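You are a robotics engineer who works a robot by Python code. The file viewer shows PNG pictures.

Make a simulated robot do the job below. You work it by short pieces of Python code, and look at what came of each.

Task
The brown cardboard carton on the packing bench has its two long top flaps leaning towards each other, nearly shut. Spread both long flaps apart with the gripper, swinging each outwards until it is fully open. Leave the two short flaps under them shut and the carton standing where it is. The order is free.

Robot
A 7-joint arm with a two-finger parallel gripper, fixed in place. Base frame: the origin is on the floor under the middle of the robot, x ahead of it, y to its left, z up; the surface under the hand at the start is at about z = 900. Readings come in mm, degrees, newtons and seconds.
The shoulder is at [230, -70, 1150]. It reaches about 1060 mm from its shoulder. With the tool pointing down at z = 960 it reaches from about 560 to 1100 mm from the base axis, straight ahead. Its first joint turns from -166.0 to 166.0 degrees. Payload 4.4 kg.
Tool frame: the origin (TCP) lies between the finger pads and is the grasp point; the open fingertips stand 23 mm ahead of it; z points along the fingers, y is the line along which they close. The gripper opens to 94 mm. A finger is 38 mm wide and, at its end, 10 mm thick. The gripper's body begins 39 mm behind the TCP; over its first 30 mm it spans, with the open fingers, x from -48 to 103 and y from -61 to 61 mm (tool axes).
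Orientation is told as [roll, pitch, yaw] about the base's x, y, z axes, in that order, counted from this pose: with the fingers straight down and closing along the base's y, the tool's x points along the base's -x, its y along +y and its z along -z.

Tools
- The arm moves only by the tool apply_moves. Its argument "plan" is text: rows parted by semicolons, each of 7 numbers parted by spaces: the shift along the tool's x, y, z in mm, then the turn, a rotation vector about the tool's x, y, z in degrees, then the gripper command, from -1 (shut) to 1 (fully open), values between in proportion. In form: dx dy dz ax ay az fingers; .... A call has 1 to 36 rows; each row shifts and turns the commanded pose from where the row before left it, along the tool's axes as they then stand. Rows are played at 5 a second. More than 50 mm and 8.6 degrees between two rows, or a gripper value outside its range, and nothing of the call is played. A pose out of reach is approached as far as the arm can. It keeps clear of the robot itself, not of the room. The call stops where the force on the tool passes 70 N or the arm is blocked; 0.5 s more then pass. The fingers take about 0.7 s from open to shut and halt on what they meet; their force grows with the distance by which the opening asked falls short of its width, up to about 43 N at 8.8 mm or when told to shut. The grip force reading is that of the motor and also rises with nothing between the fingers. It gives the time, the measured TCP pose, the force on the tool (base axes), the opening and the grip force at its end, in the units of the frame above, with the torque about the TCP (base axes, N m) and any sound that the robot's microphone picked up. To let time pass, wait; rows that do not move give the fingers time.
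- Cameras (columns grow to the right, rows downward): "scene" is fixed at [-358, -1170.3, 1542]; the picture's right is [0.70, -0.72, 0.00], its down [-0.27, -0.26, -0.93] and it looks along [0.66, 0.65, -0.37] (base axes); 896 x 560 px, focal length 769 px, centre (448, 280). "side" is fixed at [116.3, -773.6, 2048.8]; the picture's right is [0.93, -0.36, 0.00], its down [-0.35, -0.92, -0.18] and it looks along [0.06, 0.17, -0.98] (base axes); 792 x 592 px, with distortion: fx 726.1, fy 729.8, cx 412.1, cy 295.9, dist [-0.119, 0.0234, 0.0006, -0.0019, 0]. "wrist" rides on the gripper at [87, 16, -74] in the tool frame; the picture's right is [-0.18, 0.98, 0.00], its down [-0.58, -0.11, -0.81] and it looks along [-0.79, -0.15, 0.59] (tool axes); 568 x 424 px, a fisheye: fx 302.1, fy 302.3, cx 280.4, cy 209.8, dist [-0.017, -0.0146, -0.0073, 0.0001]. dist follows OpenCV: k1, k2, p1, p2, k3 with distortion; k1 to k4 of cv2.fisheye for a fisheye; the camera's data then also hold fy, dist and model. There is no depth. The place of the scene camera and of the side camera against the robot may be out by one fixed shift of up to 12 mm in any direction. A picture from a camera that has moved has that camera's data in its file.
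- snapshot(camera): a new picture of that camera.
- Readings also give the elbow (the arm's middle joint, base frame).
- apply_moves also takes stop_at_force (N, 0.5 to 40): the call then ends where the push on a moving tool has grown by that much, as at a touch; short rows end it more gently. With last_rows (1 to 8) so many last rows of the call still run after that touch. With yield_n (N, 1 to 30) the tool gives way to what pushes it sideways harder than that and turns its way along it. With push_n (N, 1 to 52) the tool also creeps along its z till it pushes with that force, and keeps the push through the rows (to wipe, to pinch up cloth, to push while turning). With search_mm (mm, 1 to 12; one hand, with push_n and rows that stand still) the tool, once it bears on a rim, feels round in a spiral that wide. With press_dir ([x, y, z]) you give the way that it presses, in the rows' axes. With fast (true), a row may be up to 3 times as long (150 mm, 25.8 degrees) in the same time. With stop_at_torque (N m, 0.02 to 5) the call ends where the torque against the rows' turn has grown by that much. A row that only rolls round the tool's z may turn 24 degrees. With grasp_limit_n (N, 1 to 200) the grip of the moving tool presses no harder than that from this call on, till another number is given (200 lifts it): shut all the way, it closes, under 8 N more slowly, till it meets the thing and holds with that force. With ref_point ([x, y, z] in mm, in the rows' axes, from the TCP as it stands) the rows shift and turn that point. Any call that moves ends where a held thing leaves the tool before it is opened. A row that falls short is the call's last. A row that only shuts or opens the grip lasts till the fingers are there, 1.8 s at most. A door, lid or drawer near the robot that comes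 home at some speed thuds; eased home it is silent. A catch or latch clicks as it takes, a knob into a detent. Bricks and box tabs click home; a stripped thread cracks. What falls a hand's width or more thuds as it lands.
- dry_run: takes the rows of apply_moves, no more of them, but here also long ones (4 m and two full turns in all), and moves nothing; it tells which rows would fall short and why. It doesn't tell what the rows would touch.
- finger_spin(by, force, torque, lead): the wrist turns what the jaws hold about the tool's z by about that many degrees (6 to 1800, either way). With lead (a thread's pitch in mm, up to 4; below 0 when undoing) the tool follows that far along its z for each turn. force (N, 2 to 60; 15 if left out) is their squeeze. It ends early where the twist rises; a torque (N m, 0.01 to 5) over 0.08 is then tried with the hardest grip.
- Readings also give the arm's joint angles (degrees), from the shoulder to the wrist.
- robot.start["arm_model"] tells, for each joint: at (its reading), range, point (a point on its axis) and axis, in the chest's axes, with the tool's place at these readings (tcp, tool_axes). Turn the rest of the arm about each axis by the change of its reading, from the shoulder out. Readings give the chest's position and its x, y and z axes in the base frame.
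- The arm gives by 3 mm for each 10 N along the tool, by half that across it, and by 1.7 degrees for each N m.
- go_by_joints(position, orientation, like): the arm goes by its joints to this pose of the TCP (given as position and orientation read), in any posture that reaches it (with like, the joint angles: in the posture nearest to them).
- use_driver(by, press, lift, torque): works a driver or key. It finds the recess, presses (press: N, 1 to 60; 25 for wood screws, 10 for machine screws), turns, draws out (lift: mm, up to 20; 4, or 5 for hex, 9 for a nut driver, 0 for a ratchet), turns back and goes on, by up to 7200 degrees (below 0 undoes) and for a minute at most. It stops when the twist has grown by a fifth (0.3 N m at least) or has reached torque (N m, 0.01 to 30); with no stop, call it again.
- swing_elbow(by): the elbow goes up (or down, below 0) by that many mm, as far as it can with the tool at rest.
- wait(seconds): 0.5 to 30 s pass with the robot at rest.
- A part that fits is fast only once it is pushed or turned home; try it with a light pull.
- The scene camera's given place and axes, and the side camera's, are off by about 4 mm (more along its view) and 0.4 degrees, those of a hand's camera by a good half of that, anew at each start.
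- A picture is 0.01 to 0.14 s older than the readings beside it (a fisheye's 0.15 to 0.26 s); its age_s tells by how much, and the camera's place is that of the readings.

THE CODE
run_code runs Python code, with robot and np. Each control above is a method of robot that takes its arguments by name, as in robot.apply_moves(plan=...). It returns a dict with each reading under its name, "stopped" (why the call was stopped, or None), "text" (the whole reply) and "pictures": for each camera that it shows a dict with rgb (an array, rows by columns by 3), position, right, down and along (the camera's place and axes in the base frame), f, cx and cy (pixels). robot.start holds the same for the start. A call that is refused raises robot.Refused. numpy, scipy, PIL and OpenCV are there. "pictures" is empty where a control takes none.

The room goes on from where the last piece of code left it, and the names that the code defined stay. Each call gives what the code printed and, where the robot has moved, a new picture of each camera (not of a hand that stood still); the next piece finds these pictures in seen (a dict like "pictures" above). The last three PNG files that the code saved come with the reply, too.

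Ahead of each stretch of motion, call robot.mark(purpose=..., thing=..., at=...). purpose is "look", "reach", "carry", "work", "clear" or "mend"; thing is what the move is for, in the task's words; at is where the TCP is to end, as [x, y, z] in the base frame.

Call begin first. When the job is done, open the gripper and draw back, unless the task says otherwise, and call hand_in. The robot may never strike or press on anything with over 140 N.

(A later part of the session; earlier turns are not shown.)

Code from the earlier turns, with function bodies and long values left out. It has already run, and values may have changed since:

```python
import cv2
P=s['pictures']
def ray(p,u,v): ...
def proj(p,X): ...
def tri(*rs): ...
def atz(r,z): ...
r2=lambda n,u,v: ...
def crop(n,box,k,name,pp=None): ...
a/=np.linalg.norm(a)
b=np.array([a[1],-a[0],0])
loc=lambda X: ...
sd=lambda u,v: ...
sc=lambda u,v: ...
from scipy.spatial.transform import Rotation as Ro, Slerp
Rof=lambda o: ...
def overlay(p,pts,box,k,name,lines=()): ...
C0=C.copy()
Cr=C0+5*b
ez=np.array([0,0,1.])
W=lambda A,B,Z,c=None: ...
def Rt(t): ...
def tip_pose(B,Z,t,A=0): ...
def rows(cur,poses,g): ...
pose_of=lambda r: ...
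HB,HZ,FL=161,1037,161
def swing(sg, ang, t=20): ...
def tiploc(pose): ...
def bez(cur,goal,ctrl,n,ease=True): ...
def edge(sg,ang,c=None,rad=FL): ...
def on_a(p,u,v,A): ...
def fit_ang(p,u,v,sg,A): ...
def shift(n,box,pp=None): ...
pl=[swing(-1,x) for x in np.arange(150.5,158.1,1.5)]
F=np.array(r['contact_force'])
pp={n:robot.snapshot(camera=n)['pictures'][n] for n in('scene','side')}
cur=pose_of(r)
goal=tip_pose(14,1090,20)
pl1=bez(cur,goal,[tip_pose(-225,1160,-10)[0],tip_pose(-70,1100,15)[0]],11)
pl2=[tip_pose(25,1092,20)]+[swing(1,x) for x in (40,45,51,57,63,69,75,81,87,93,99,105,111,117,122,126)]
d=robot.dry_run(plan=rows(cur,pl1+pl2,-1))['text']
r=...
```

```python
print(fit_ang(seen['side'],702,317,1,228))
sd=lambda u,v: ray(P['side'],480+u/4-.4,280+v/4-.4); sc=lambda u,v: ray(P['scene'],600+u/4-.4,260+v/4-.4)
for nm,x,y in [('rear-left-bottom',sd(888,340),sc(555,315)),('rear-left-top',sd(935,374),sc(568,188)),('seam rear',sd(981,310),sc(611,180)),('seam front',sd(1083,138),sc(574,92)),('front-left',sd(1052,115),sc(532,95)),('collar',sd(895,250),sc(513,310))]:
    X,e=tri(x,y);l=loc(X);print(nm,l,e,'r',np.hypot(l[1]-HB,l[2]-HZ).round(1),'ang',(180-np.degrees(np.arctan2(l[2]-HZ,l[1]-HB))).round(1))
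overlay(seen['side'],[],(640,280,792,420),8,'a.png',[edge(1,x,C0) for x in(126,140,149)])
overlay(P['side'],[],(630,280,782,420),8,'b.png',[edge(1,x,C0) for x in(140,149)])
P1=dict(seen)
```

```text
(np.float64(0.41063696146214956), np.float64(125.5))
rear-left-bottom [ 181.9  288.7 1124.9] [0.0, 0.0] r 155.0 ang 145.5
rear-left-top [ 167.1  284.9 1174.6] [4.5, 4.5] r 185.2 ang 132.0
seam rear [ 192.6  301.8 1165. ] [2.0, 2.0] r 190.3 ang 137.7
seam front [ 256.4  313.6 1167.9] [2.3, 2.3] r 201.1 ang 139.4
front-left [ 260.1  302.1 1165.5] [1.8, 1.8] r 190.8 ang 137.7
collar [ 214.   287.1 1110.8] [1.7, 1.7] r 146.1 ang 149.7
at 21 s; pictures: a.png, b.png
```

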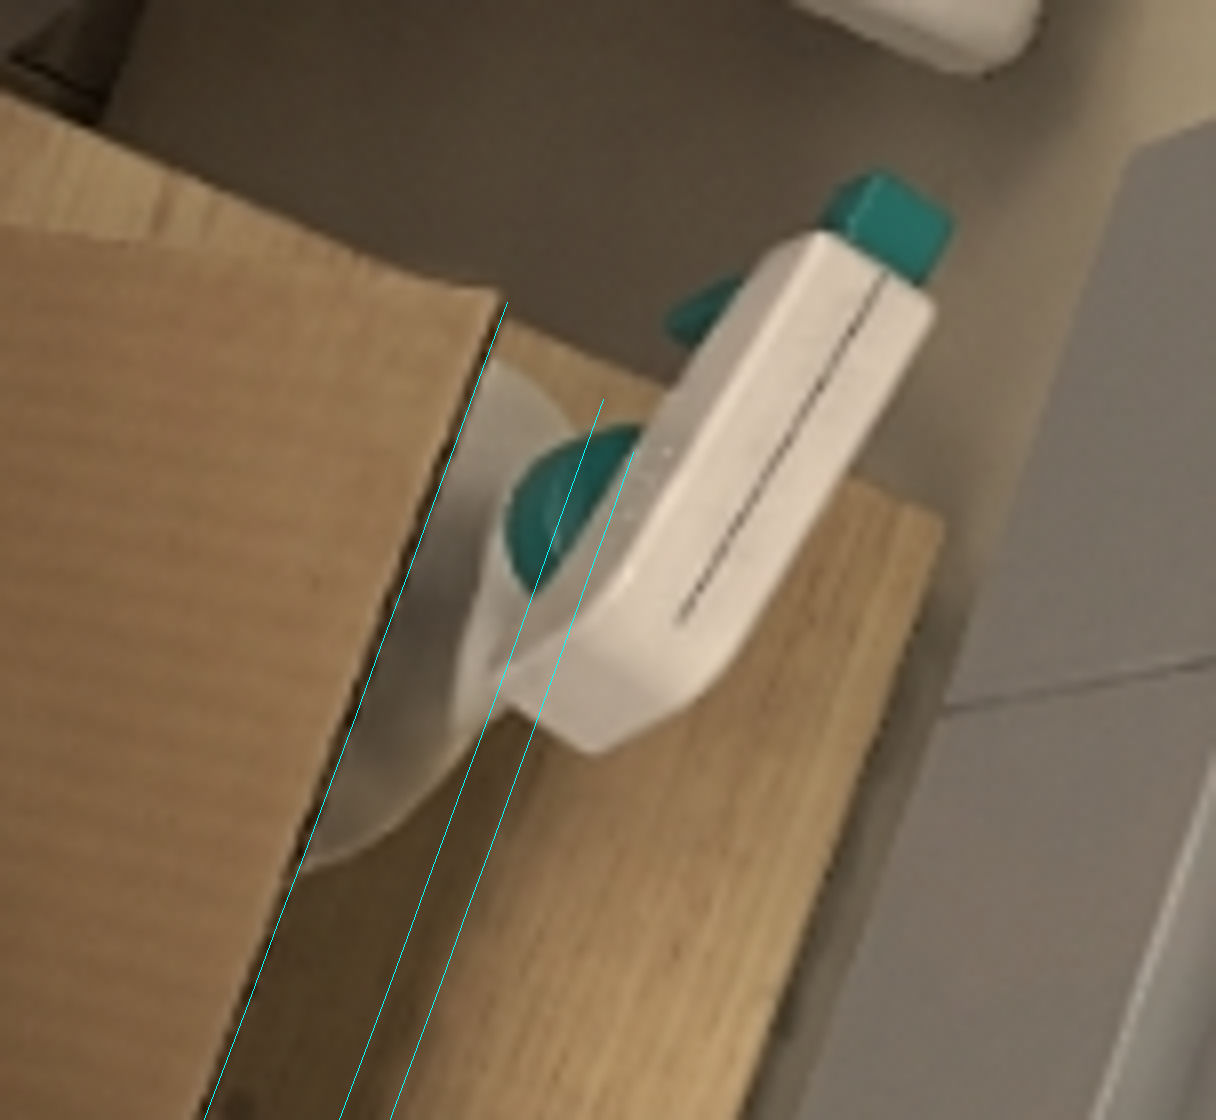

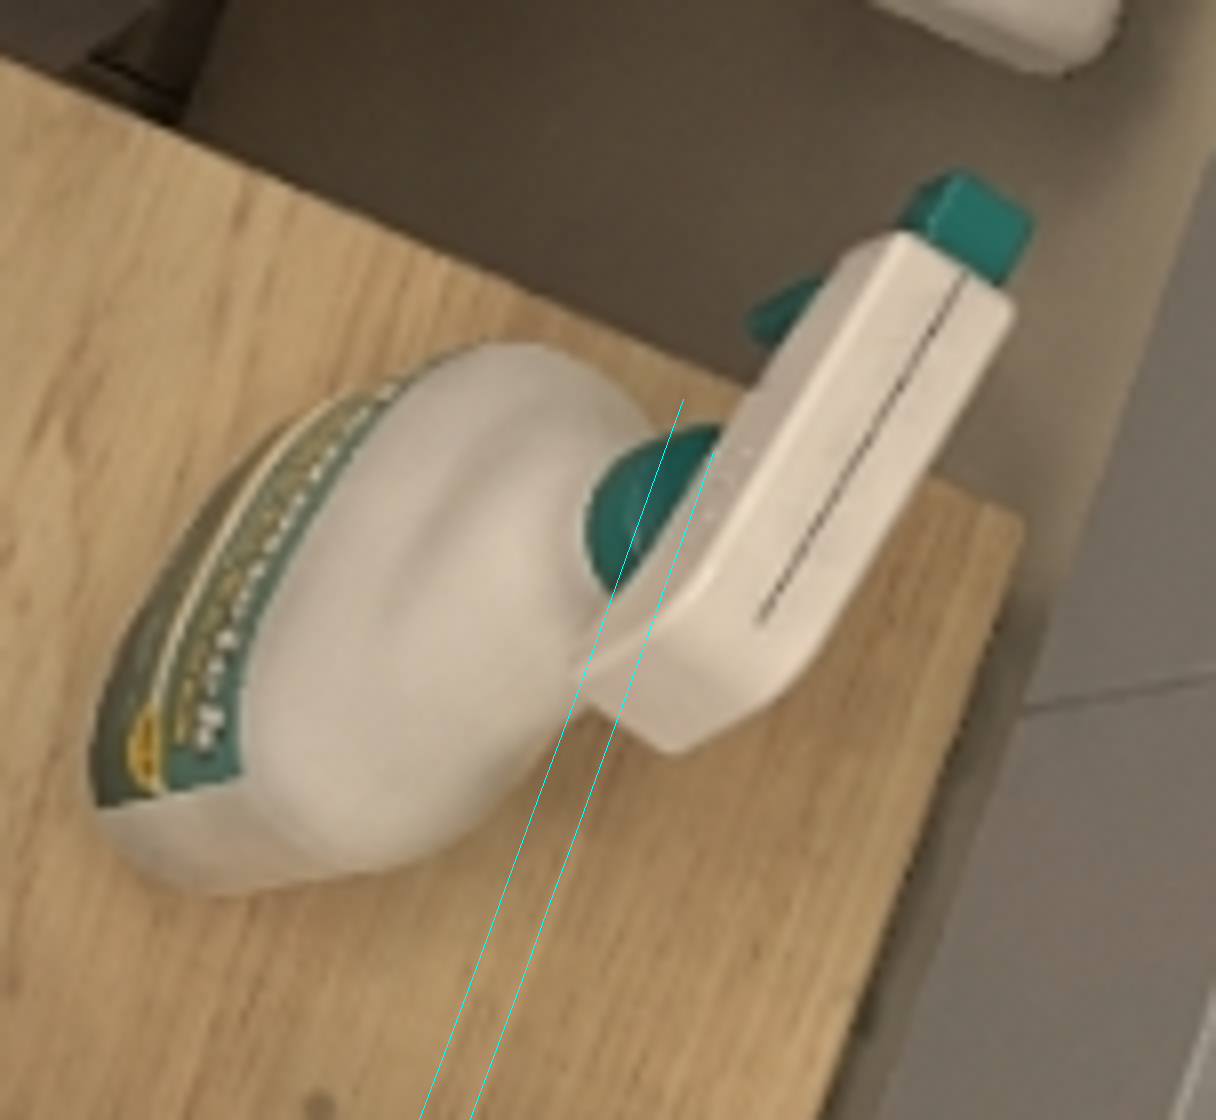

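```python
cur=pose_of(r)
pl=[swing(1,x) for x in (128,130,132,134,136,138,140,141.5,143)]
robot.mark(purpose='work',thing='long flap on the wall side',at=pl[-1][0].round().tolist())
r=robot.apply_moves(plan=rows(cur,pl,-1),stop_at_force=1.5); print(r['text'],tiploc(pose_of(r)),tiploc(pl[-1]))
pp={n:robot.snapshot(camera=n)['pictures'][n] for n in('scene','side')}
print('bottle head',shift('side',(735,298,764,330),pp))
overlay(pp['side'],[],(640,280,792,420),8,'a.png',[edge(1,x,C0) for x in(149,)])
```

```text
time: 23.0
position: [336.6, -931.7, 1134.0]
orientation: [-19.9, 0.2, 45.1]
contact_force: [-0.1, 0.4, -0.4]
torque: [0.01, 0.02, -0.05]
grip_width: 0.0
finger_force: 33.5
joint angles: [90.0, 56.2, 11.1, 50.3, 4.1, 58.4, -131.8]
elbow: [236.8, -482.7, 1372.8]
joints allow a turn about the tool's z of: [320.0, -50.0]
chest position: [231.0, -2.6, 1149.6]
chest axes: [[1.0, 0.0, -0.0008], [0.0, 1.0, 0.0016], [0.0008, -0.0016, 1.0]]
stopped in row 9: the force on the tool changed by as much as was asked; the commanded pose now lies on the row's line, as far along as the tool got [  -0.3  247.9 1112.4] [   0.   251.3 1109.1]
bottle head (array([1.61, 0.99], dtype=float32), 0.999)
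at 23 s; pictures: scene, wrist, side, a.png
```

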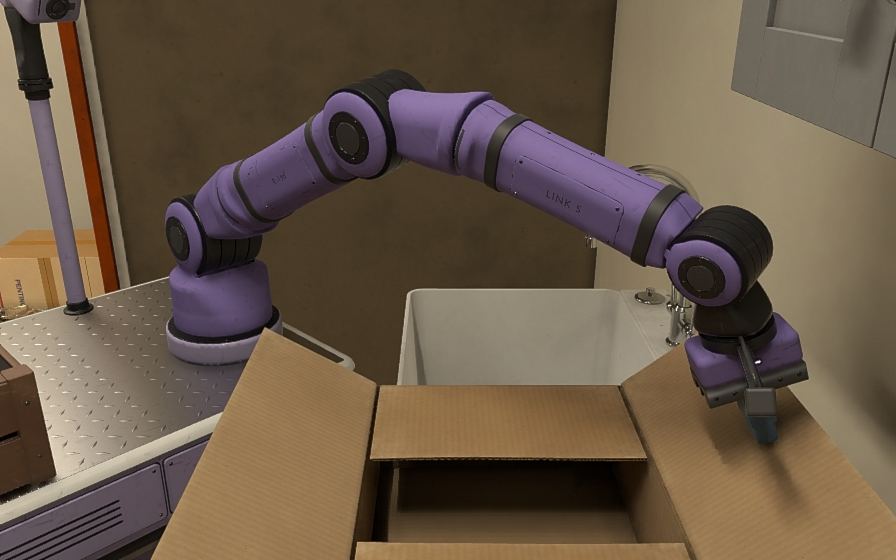

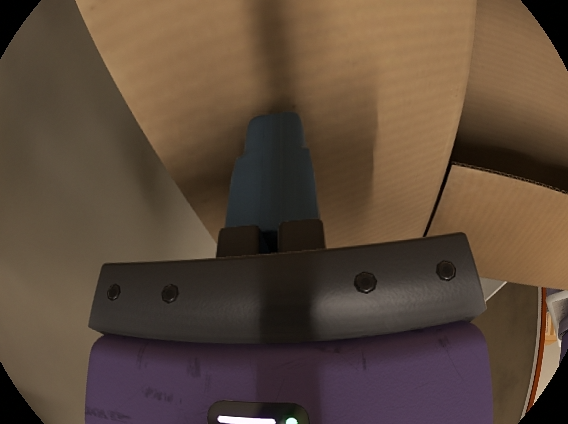

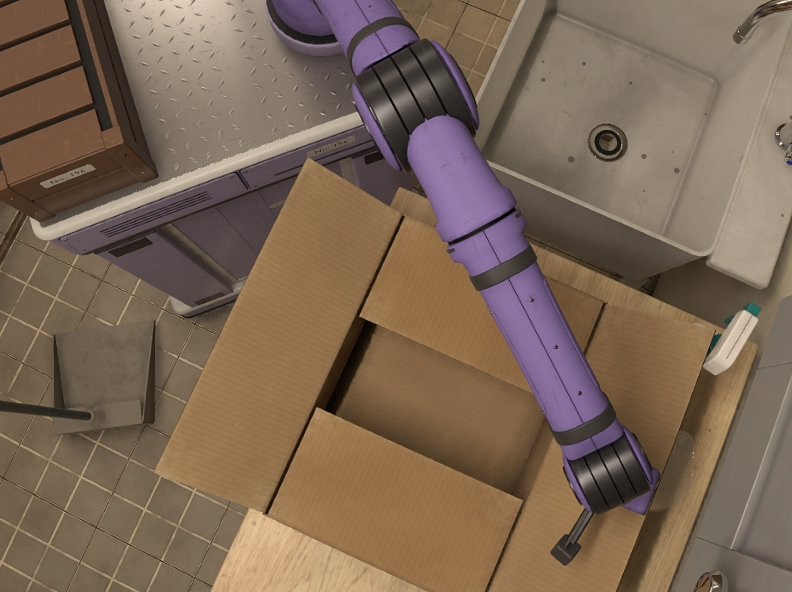

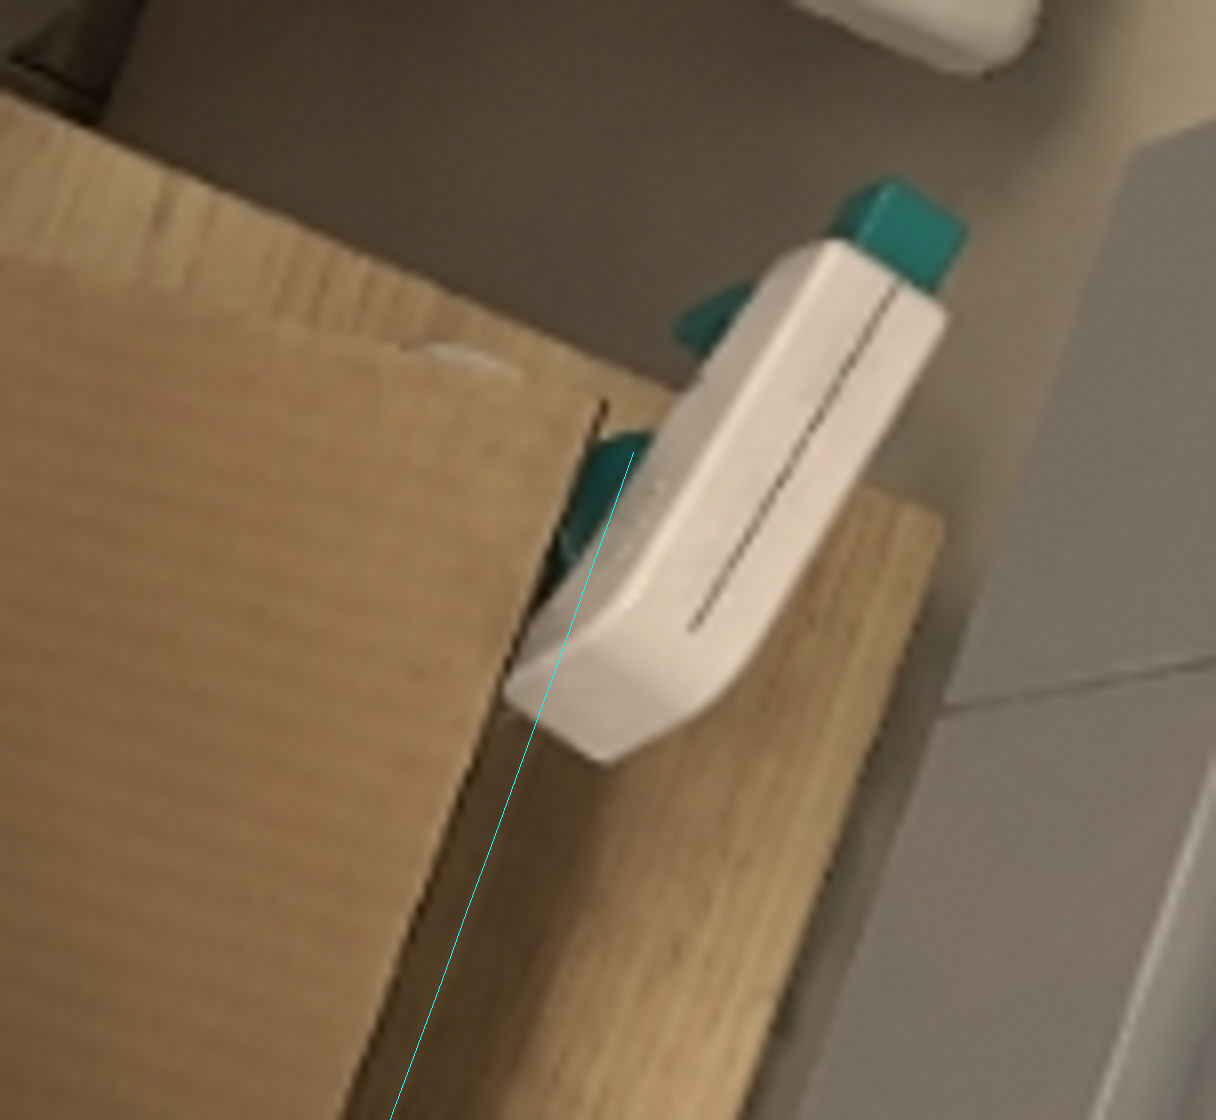

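```python
# cabinet's lower front edge: scene rays cut with the plane that the side camera sees it in
o1,d1=r2('side',1566,597);_,d2=r2('side',1340,1170);nn=np.cross(d1,d2)
for uv in((1463,180),(1746,293)):
    o,d=r2('scene',*uv);print('cabinet edge',loc(o+d*((o1-o)@nn)/(d@nn)))
print('tap spout',loc(tri(r2('scene',1182,492),r2('side',1478,78))[0]))
s1=tri(sd(981,310),sc(611,180))[0];s2=tri(sd(1083,138),sc(574,92))[0]
s1=atz(sd(981,310),1167);s2=atz(sd(1083,138),1167)
h=(s2-s1)/np.linalg.norm(s2-s1);print(loc(s1),loc(s2),np.degrees(np.arctan2(h@b,h@a)))
print('head width',np.linalg.norm(atz(sd(1048,115),1165)-atz(sd(1107,155),1165)))
T,R=pose_of(r)
overlay(seen['scene'],[T+R@np.array([x,y,23])-5*b for x in(-19,19) for y in(-10,10)],(680,330,840,470),6,'a.png')
ph=np.radians(27)
zt=-np.cos(ph)*ez-np.sin(ph)*h;xt=-np.cos(ph)*h+np.sin(ph)*ez;Rg=np.stack([xt,np.cross(zt,xt),zt],1)
tipg=s1+5*b+h*(231-loc(s1)[0])/(h@a);tipg[2]=1147
grasp=(tipg-23*zt,Rg);preg=(grasp[0]-46*zt,Rg)
def cab(pose):
    w=pose[0]-177*pose[1][:,2]-Cr;w=np.array([w@a,w@b,w[2]])
    return round(float(np.linalg.norm([max(0,w[0]-230),max(0,240-w[1]),max(0,1410-w[2])])))
cur=pose_of(r)
pl=bez(cur,preg,[W(10,195,1195),W(230,225,1225)],11)
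for p in pl: print(tiploc(p),cab(p))
print(tiploc(grasp),cab(grasp))
print(robot.dry_run(plan=rows(cur,pl+[grasp,(grasp[0]+22*b,Rg)],-1))['text'])
```

```text
cabinet edge [ 178.6  237.5 1423.6]
cabinet edge [-128.8  226.6 1428. ]
tap spout [ 691.1  203.3 1066.5]
[ 192.6  299.  1167. ] [ 257.2  311.6 1167. ] 11.012392667683352
head width 22.657199778922532
[   1.7  242.1 1120. ] 119
[   9.7  234.3 1132. ] 109
[  27.8  227.5 1146.1] 97
[  57.2  224.3 1160.3] 82
[  95.9  226.4 1172.9] 65
[ 138.7  234.6 1182.7] 46
[ 179.3  248.2 1188.8] 35
[ 212.2  265.4 1191.5] 64
[ 234.5  283.7 1191.3] 92
[ 246.6  299.9 1189.7] 110
[ 251.5  310.5 1188. ] 119
[ 231.   306.5 1147. ] 124
every row is in reach
at 23 s; pictures: scene, wrist, side, a.png
```

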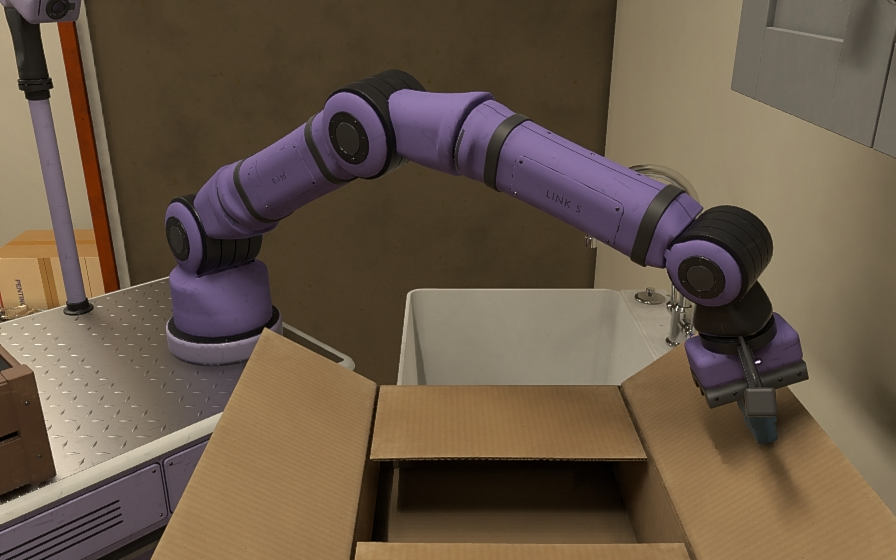

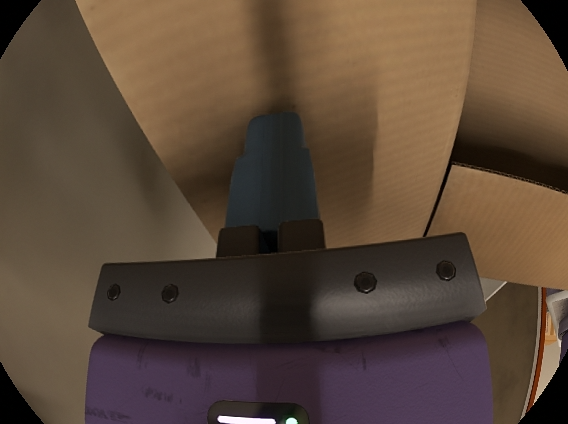

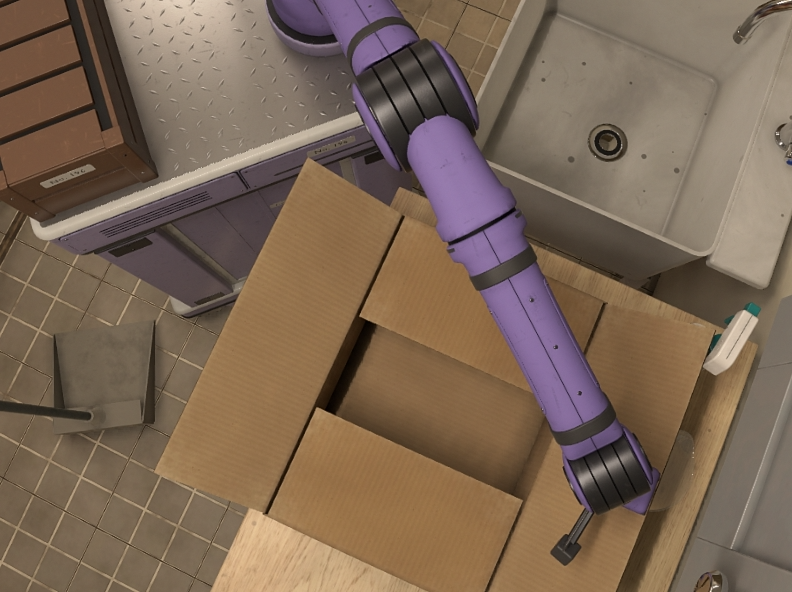

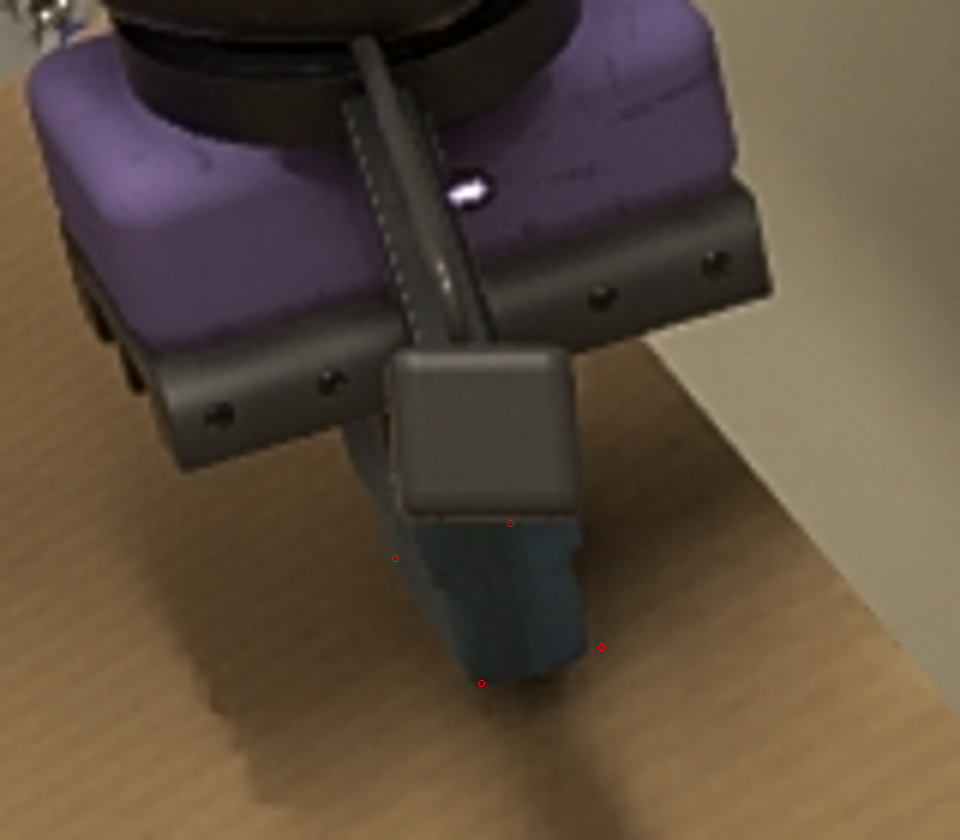

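```python
def cab(pose):
    w=pose[0]-177*pose[1][:,2]-Cr;w=np.array([w@a,w@b,w[2]])
    return round(float(np.linalg.norm([max(0,w[0]-190),max(0,230-w[1]),max(0,1418-w[2])])))
pl=bez(cur,preg,[W(15,190,1180),W(265,200,1228)],11)
print([(tiploc(p).tolist(),cab(p)) for p in pl])
if min(cab(p) for p in pl)>=75:
    robot.mark(purpose='reach',thing='spray bottle that blocks the long flap',at=preg[0].round().tolist())
    r=robot.apply_moves(plan=rows(cur,pl,[-1,-1,-1,-.75,-.5,-.25,0,0,0,0,0])); print(r['text'],tiploc(pose_of(r)))
```

```text
[([2.5, 241.3, 1118.3], 123), ([12.3, 232.0, 1128.0], 115), ([33.4, 222.9, 1140.5], 104), ([66.7, 216.8, 1154.3], 91), ([109.3, 216.3, 1167.7], 74), ([154.8, 222.6, 1179.0], 59), ([195.9, 236.0, 1187.0], 82), ([226.5, 255.1, 1191.1], 117), ([244.2, 276.8, 1191.6], 142), ([250.9, 296.8, 1189.9], 154), ([251.5, 310.5, 1188.0], 159)]
at 23 s; pictures: none, as the robot has not moved
```

```python
def lean(pl,deg):
    out=[];n=len(pl)
    for i,(p,R) in enumerate(pl):
        u=(i+1)/n; Q=Ro.from_rotvec(-a*np.radians(deg)*np.sin(np.pi*u)).as_matrix()
        if (Q@-ez)@b<0: Q=Q.T
        out.append((p,Q@R))
    return out
pl=lean(bez(cur,preg,[W(15,190,1180),W(265,200,1228)],11),9)
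print([(tiploc(p).tolist(),cab(p)) for p in pl])
pln=rows(cur,pl,[-1,-1,-1,-.75,-.5,-.25,0,0,0,0,0]);print([round(float(np.linalg.norm([float(x) for x in q.split()[3:6]])),1) for q in pln.split(';')])
if min(cab(p) for p in pl)>=75:
    robot.mark(purpose='reach',thing='spray bottle that blocks the long flap',at=preg[0].round().tolist())
    r=robot.apply_moves(plan=pln); print(r['text'],tiploc(pose_of(r)))
```

```text
[([2.5, 242.3, 1118.6], 129), ([12.3, 233.9, 1128.7], 127), ([33.4, 225.5, 1141.3], 121), ([66.7, 219.9, 1155.2], 112), ([109.3, 219.6, 1168.5], 97), ([154.8, 226.0, 1179.7], 79), ([195.9, 239.1, 1187.5], 88), ([226.5, 257.6, 1191.3], 117), ([244.2, 278.6, 1191.6], 142), ([250.9, 297.8, 1189.9], 154), ([251.5, 310.5, 1188.0], 159)]
[2.0, 2.2, 2.7, 3.4, 4.0, 4.5, 4.8, 5.0, 4.9, 4.4, 3.7]
time: 25.6
position: [571.5, -797.1, 1213.2]
orientation: [0.0, 27.0, 33.9]
contact_force: [-0.5, -0.6, 0.5]
torque: [0.05, 0.03, 0.0]
grip_width: 47.4
finger_force: 0.0
joint angles: [54.0, 49.5, -11.7, 53.7, -18.6, 75.3, -90.9]
elbow: [449.2, -381.8, 1421.8]
joints allow a turn about the tool's z of: [290.0, -90.0]
chest position: [231.4, -2.2, 1149.5]
chest axes: [[1.0, 0.0003, -0.0012], [-0.0003, 1.0, 0.0014], [0.0012, -0.0014, 1.0]] [ 250.7  309.4 1192.7]
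at 26 s; pictures: scene, wrist, side
```

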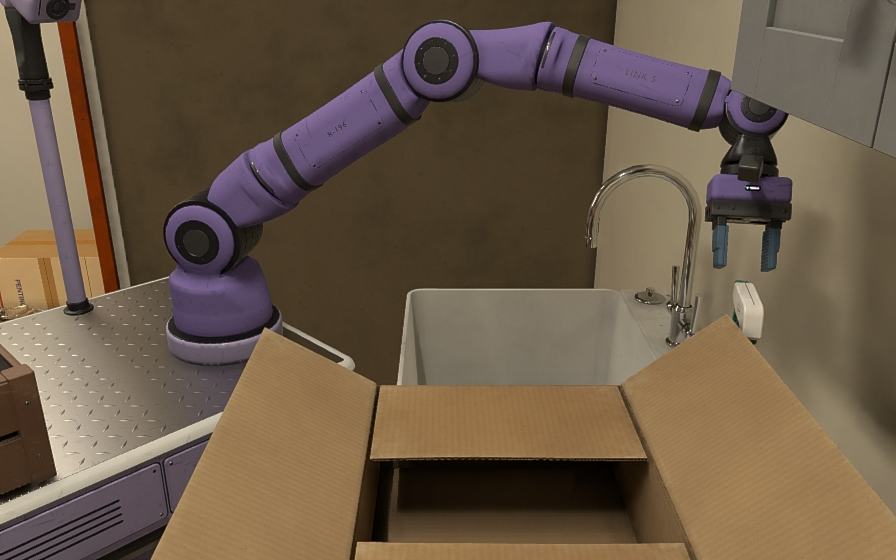

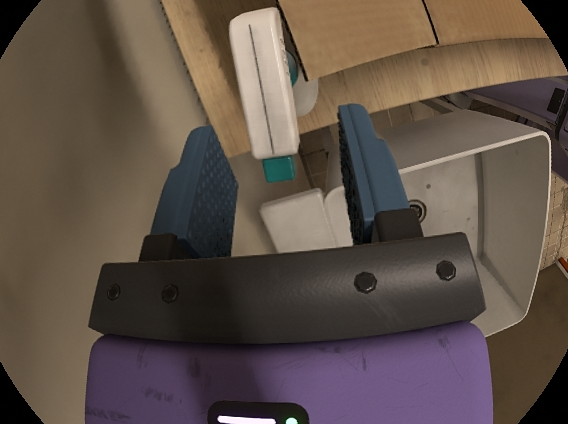

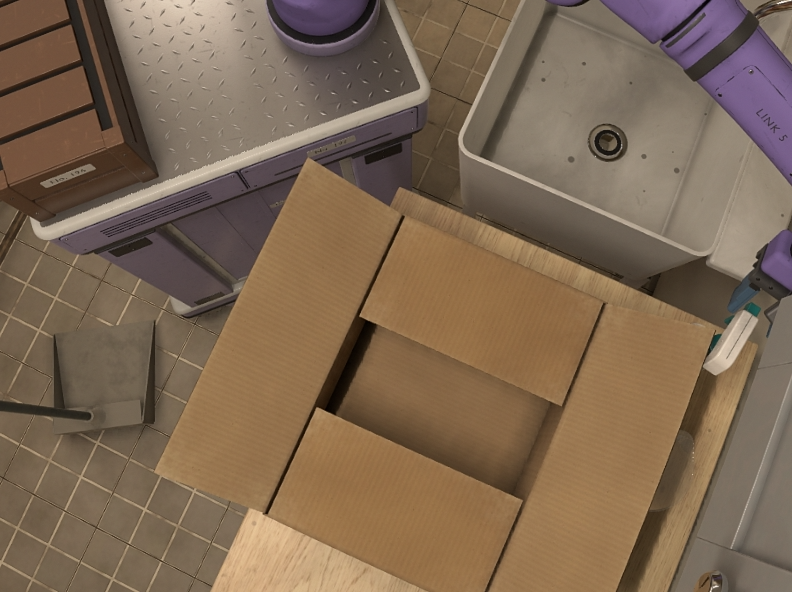

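```python
locr=lambda X:np.array([(X-Cr)@a,(X-Cr)@b,X[2]]).round(1)
w=seen['wrist']
def sh(rr): return rr[0]+5*b,rr[1]
for nm,x,y in[('seam rear',(250,24),sd(981+6,310+4)),('seam front',(274,155),sd(1083+6,138+4))]:
    X,e=tri(ray(w,*x),sh(y));print(nm,locr(X),e,locr(atz(ray(w,*x),1167)))
X,e=tri(ray(w,307,81),sh(ray(seen['scene'],727,315)),sh(ray(seen['side'],715.3,329.5)));print('flap corner',locr(X),e)
print('bottle head',shift('side',(735,312,764,340)))
fing=lambda G,y:[G[0]+G[1]@np.array(v) for v in([19,y,23],[-19,y,23],[-19,y,0],[19,y,0],[19,y,23])]
overlay(w,[],(170,0,400,220),5,'a.png',[fing(grasp,11.5),fing(grasp,-11.5),fing(grasp,23.5)])
crop('scene',(670,170,820,370),5,'b.png',seen)
```

```text
seam rear [ 191.5  303.2 1166.8] [1.9, 1.9] [ 190.5  304.8 1167. ]
seam front [ 264.7  323.1 1143.2] [0.3, 0.3] [ 258.6  318.3 1167. ]
flap corner [ 229.6  289.  1134.2] [0.8, 1.2, 2.0]
bottle head (array([1.57, 1.3 ], dtype=float32), 0.936)
at 26 s; pictures: a.png, b.png
```

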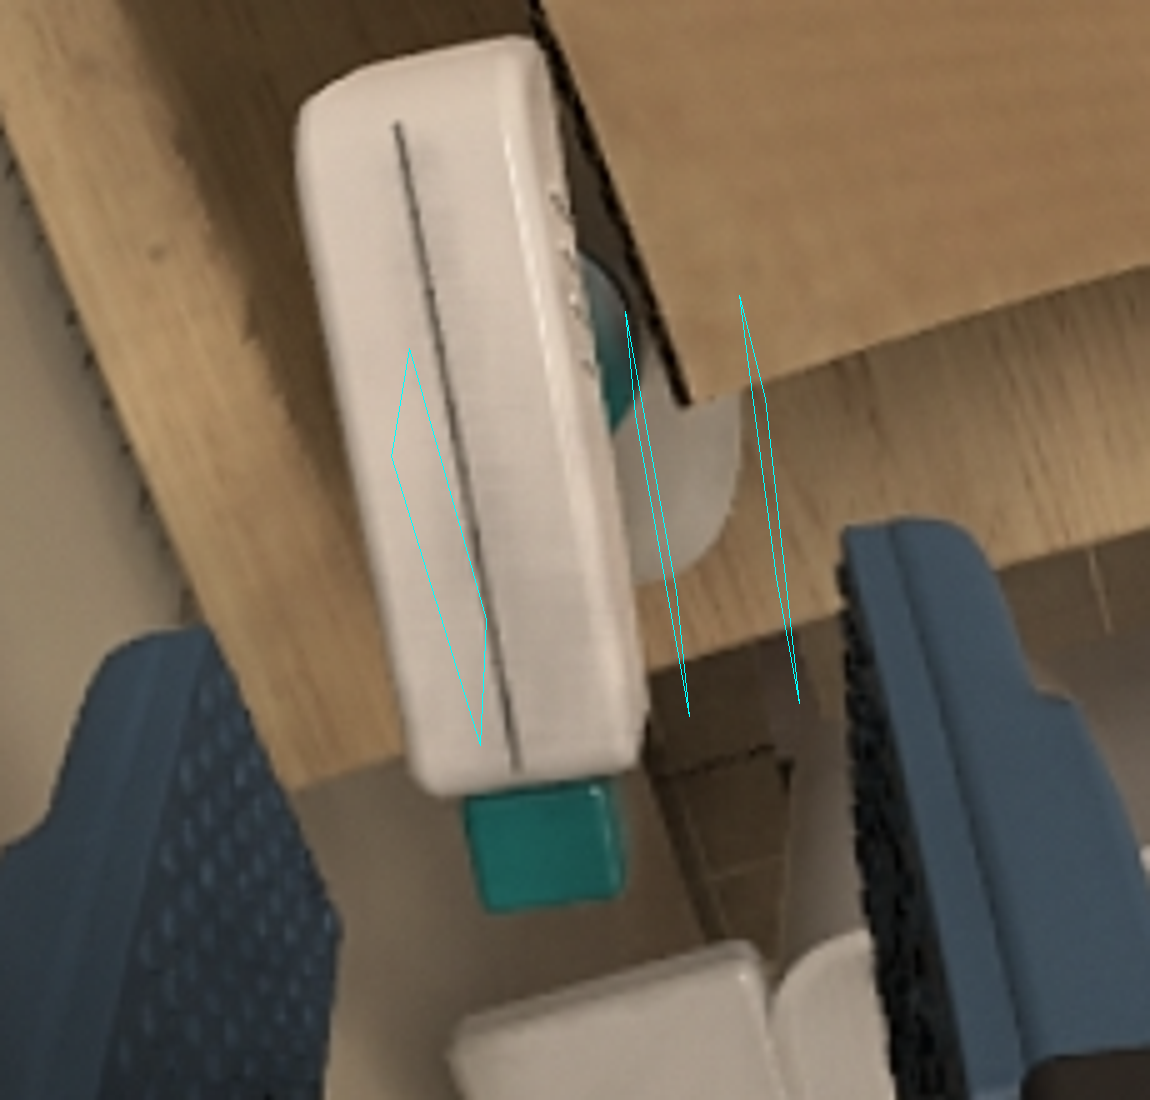

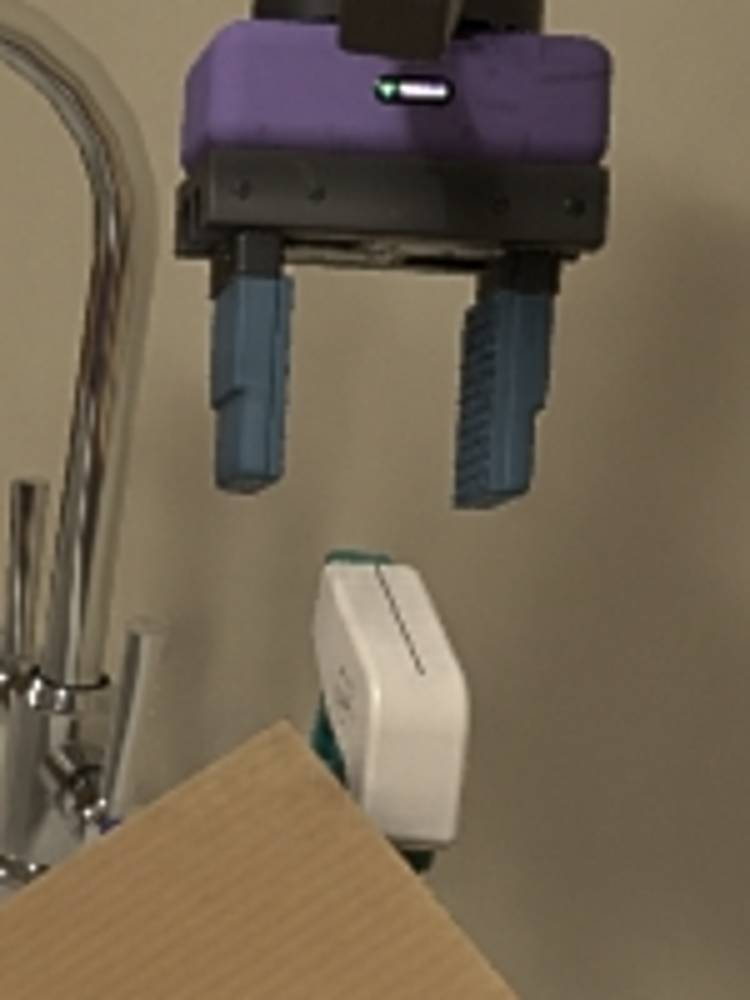

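```python
grasp=(grasp[0]+5.5*b-1.5*ez,Rg)
cur=pose_of(r)
pl=bez(cur,grasp,[grasp[0]-20*zt],4)+[grasp,grasp]
robot.mark(purpose='reach',thing='spray bottle that blocks the long flap',at=grasp[0].round().tolist())
r=robot.apply_moves(plan=rows(cur,pl,[0,0,0,0,0,-1]),grasp_limit_n=35); print(r['text'],tiploc(pose_of(r)),tiploc(grasp))
```

```text
time: 28.3
position: [562.3, -812.2, 1162.8]
orientation: [0.1, 26.8, 34.3]
contact_force: [-1.4, 1.3, -0.3]
mean force: [-0.4, 0.3, -0.08]
torque: [0.15, 0.11, -0.01]
grip_width: 23.9
finger_force: 35.4
joint angles: [55.2, 52.2, -11.6, 55.3, -18.6, 70.9, -90.5]
elbow: [445.2, -400.4, 1403.0]
joints allow a turn about the tool's z of: [290.0, -90.0]
chest position: [231.4, -2.3, 1149.5]
chest axes: [[1.0, 0.0, -0.0012], [0.0, 1.0, 0.0014], [0.0012, -0.0014, 1.0]] [ 233.6  313.6 1142.3] [ 231.   312.  1145.5]
at 28 s; pictures: scene, wrist, side
```

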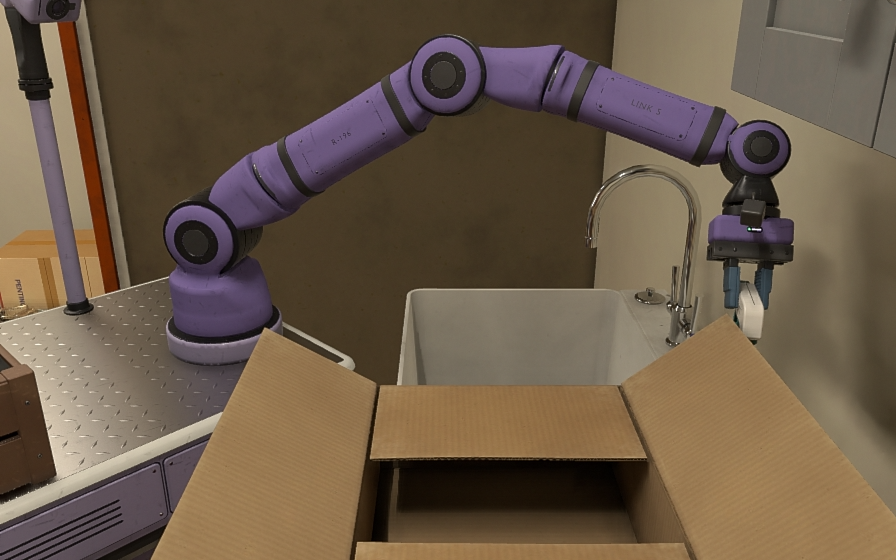

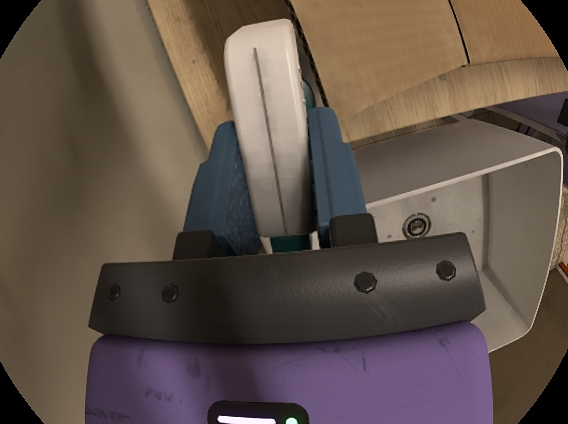

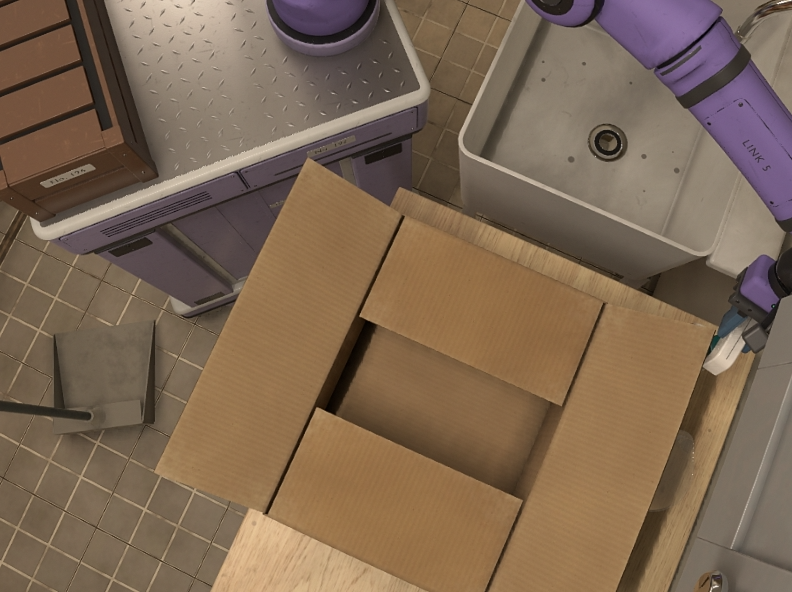

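```python
cur=pose_of(r);g0=cur
def untilt(d):
    Q=Ro.from_rotvec(a*np.radians(d)).as_matrix()
    return Q if (Q@-ez)@b>=0 else Q.T
pl=[(cur[0]+db*b+dz*ez,untilt(t)@cur[1]) for db,dz,t in[(2,5,.2),(7,9,.5),(14,10,.7),(20,8,.7),(21,4,.7),(21,1.5,.7),(21,-.5,.7)]]
robot.mark(purpose='carry',thing='spray bottle that blocks the long flap',at=pl[-1][0].round().tolist())
r=robot.apply_moves(plan=rows(cur,pl,-1)); print(r['text'],tiploc(pose_of(r)))
```

```text
time: 29.9
position: [577.0, -827.9, 1164.0]
orientation: [-0.9, 26.6, 34.0]
contact_force: [1.7, 0.0, -5.6]
torque: [0.1, -0.09, -0.04]
grip_width: 23.9
finger_force: 35.6
joint angles: [55.6, 55.4, -11.1, 48.7, -18.0, 73.4, -91.1]
elbow: [453.7, -410.0, 1378.1]
joints allow a turn about the tool's z of: [290.0, -90.0]
chest position: [231.5, -1.3, 1149.0]
chest axes: [[1.0, 0.0, -0.0014], [0.0, 1.0, 0.0017], [0.0014, -0.0017, 1.0]] [ 232.9  335.4 1143.4]
at 30 s; pictures: scene, wrist, side
```

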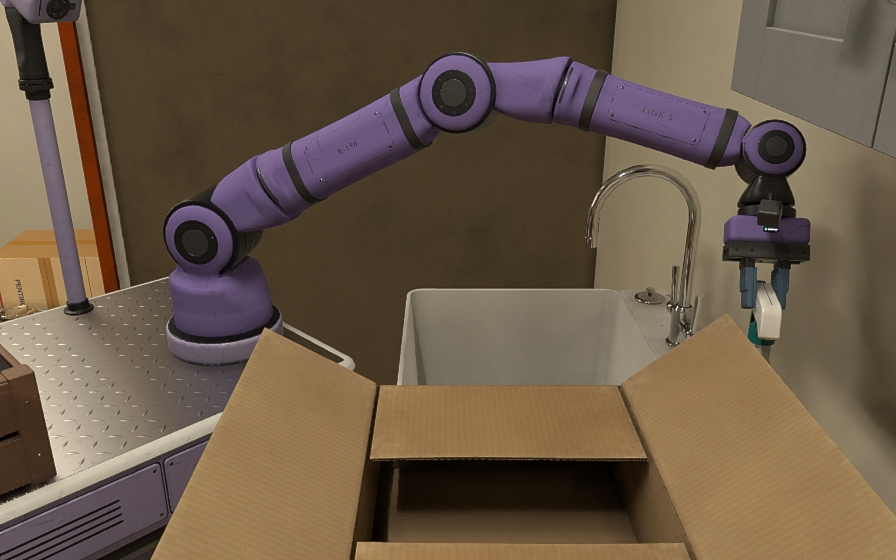

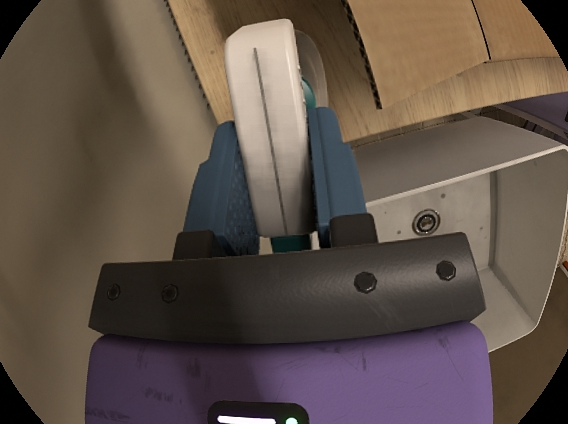

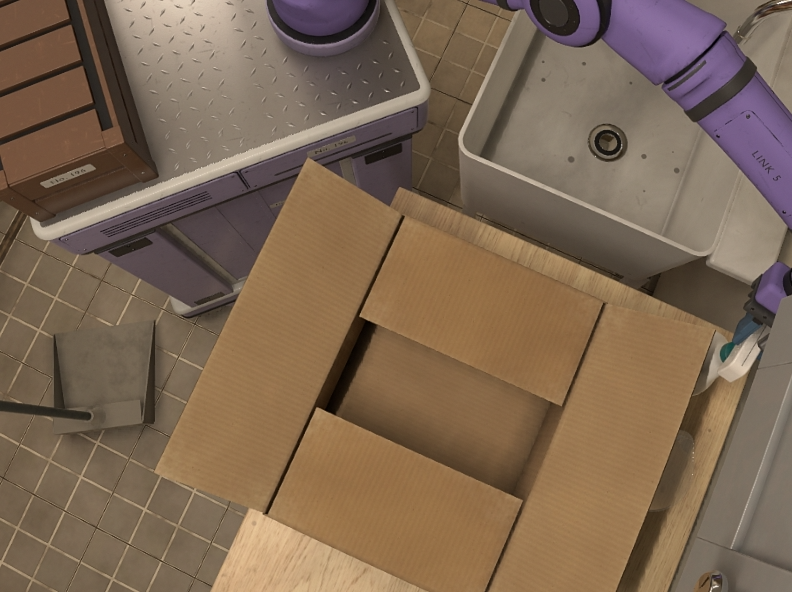

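```python
cur=pose_of(r)
pl=[(cur[0]-dz*ez,cur[1]) for dz in(1.2,2.4,3.6,4.8)]
robot.mark(purpose='carry',thing='spray bottle that blocks the long flap',at=pl[-1][0].round().tolist())
r=robot.apply_moves(plan=rows(cur,pl,-1),stop_at_force=5); print(r['text'],tiploc(pose_of(r)))
```

```text
time: 31.0
position: [576.9, -827.6, 1164.0]
orientation: [-0.9, 26.5, 33.9]
contact_force: [0.7, -0.1, -6.6]
torque: [0.04, -0.14, -0.02]
grip_width: 23.9
finger_force: 34.9
joint angles: [55.6, 55.3, -11.1, 48.9, -18.0, 73.2, -91.0]
elbow: [454.9, -408.9, 1383.6]
joints allow a turn about the tool's z of: [290.0, -90.0]
chest position: [231.5, -1.3, 1149.0]
chest axes: [[1.0, 0.0, -0.0014], [0.0, 1.0, 0.0017], [0.0014, -0.0017, 1.0]]
stopped in row 3: the force on the tool changed by as much as was asked; the commanded pose now lies on the row's line, as far along as the tool got [ 233.   335.1 1143.4]
at 31 s; pictures: scene, wrist, side
```

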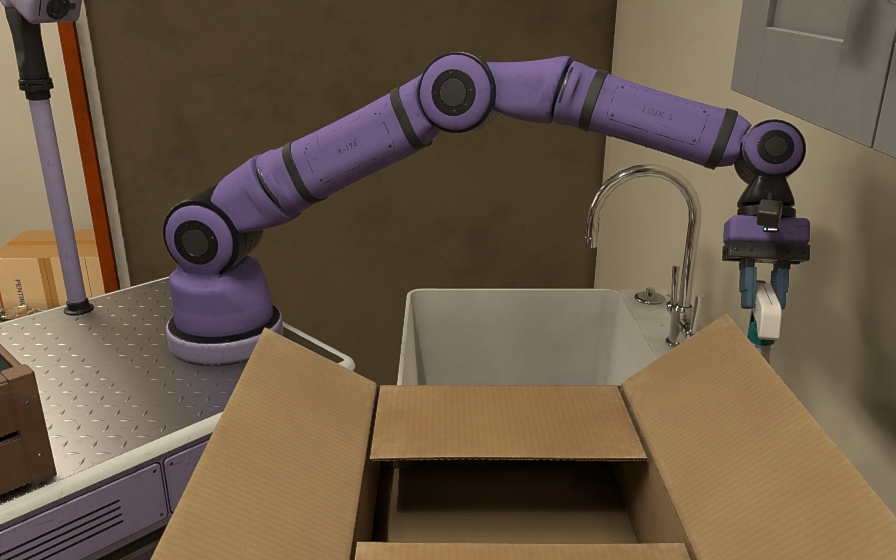

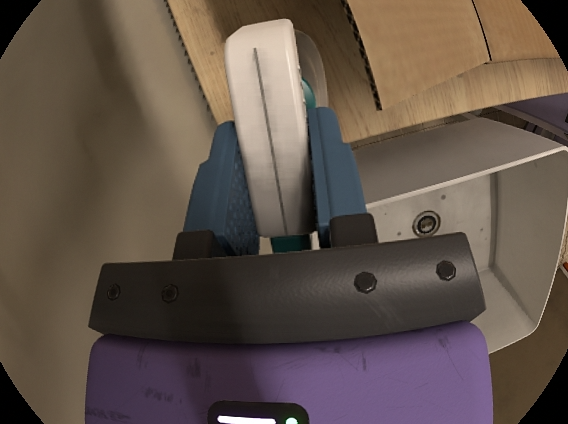

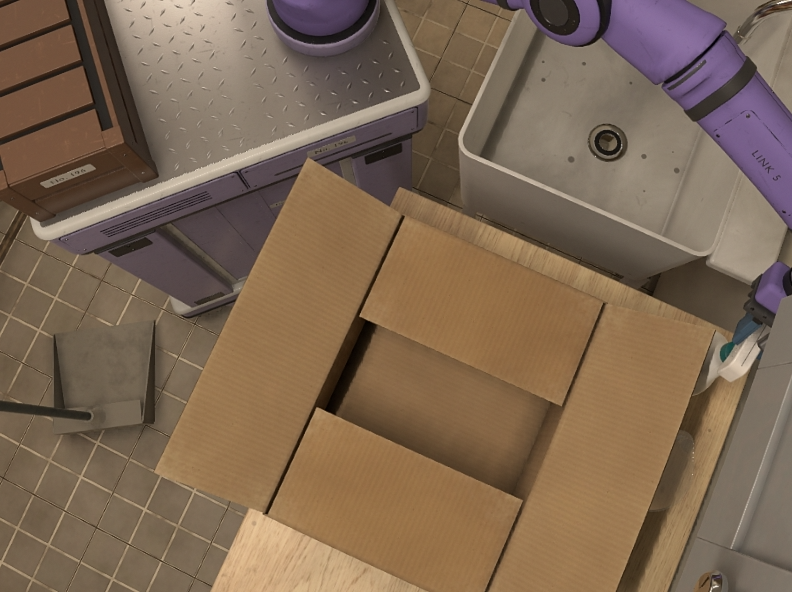

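```python
cur=pose_of(r);Rc=cur[1];dn=cur[0]-2.5*ez
pl=[(dn,Rc)]*4+[(dn-k*Rc[:,2],Rc) for k in(10,28,50)]
robot.mark(purpose='clear',thing='spray bottle that blocks the long flap',at=pl[-1][0].round().tolist())
r=robot.apply_moves(plan=rows(cur,pl,[-1,-1,-.4,0,0,0,0])); print(r['text'],tiploc(pose_of(r)))
```

```text
time: 33.1
position: [595.1, -814.6, 1205.4]
orientation: [-0.9, 26.5, 33.9]
contact_force: [0.1, -1.1, -0.3]
torque: [0.01, 0.04, 0.03]
grip_width: 47.5
finger_force: 0.1
joint angles: [54.3, 54.1, -11.0, 45.4, -17.9, 78.3, -91.5]
elbow: [456.8, -402.7, 1387.2]
joints allow a turn about the tool's z of: [280.0, -90.0]
chest position: [231.4, -1.0, 1149.0]
chest axes: [[1.0, 0.0, -0.0013], [0.0, 1.0, 0.0014], [0.0013, -0.0014, 1.0]] [ 255.1  338.8 1184.8]
at 33 s; pictures: scene, wrist, side
```

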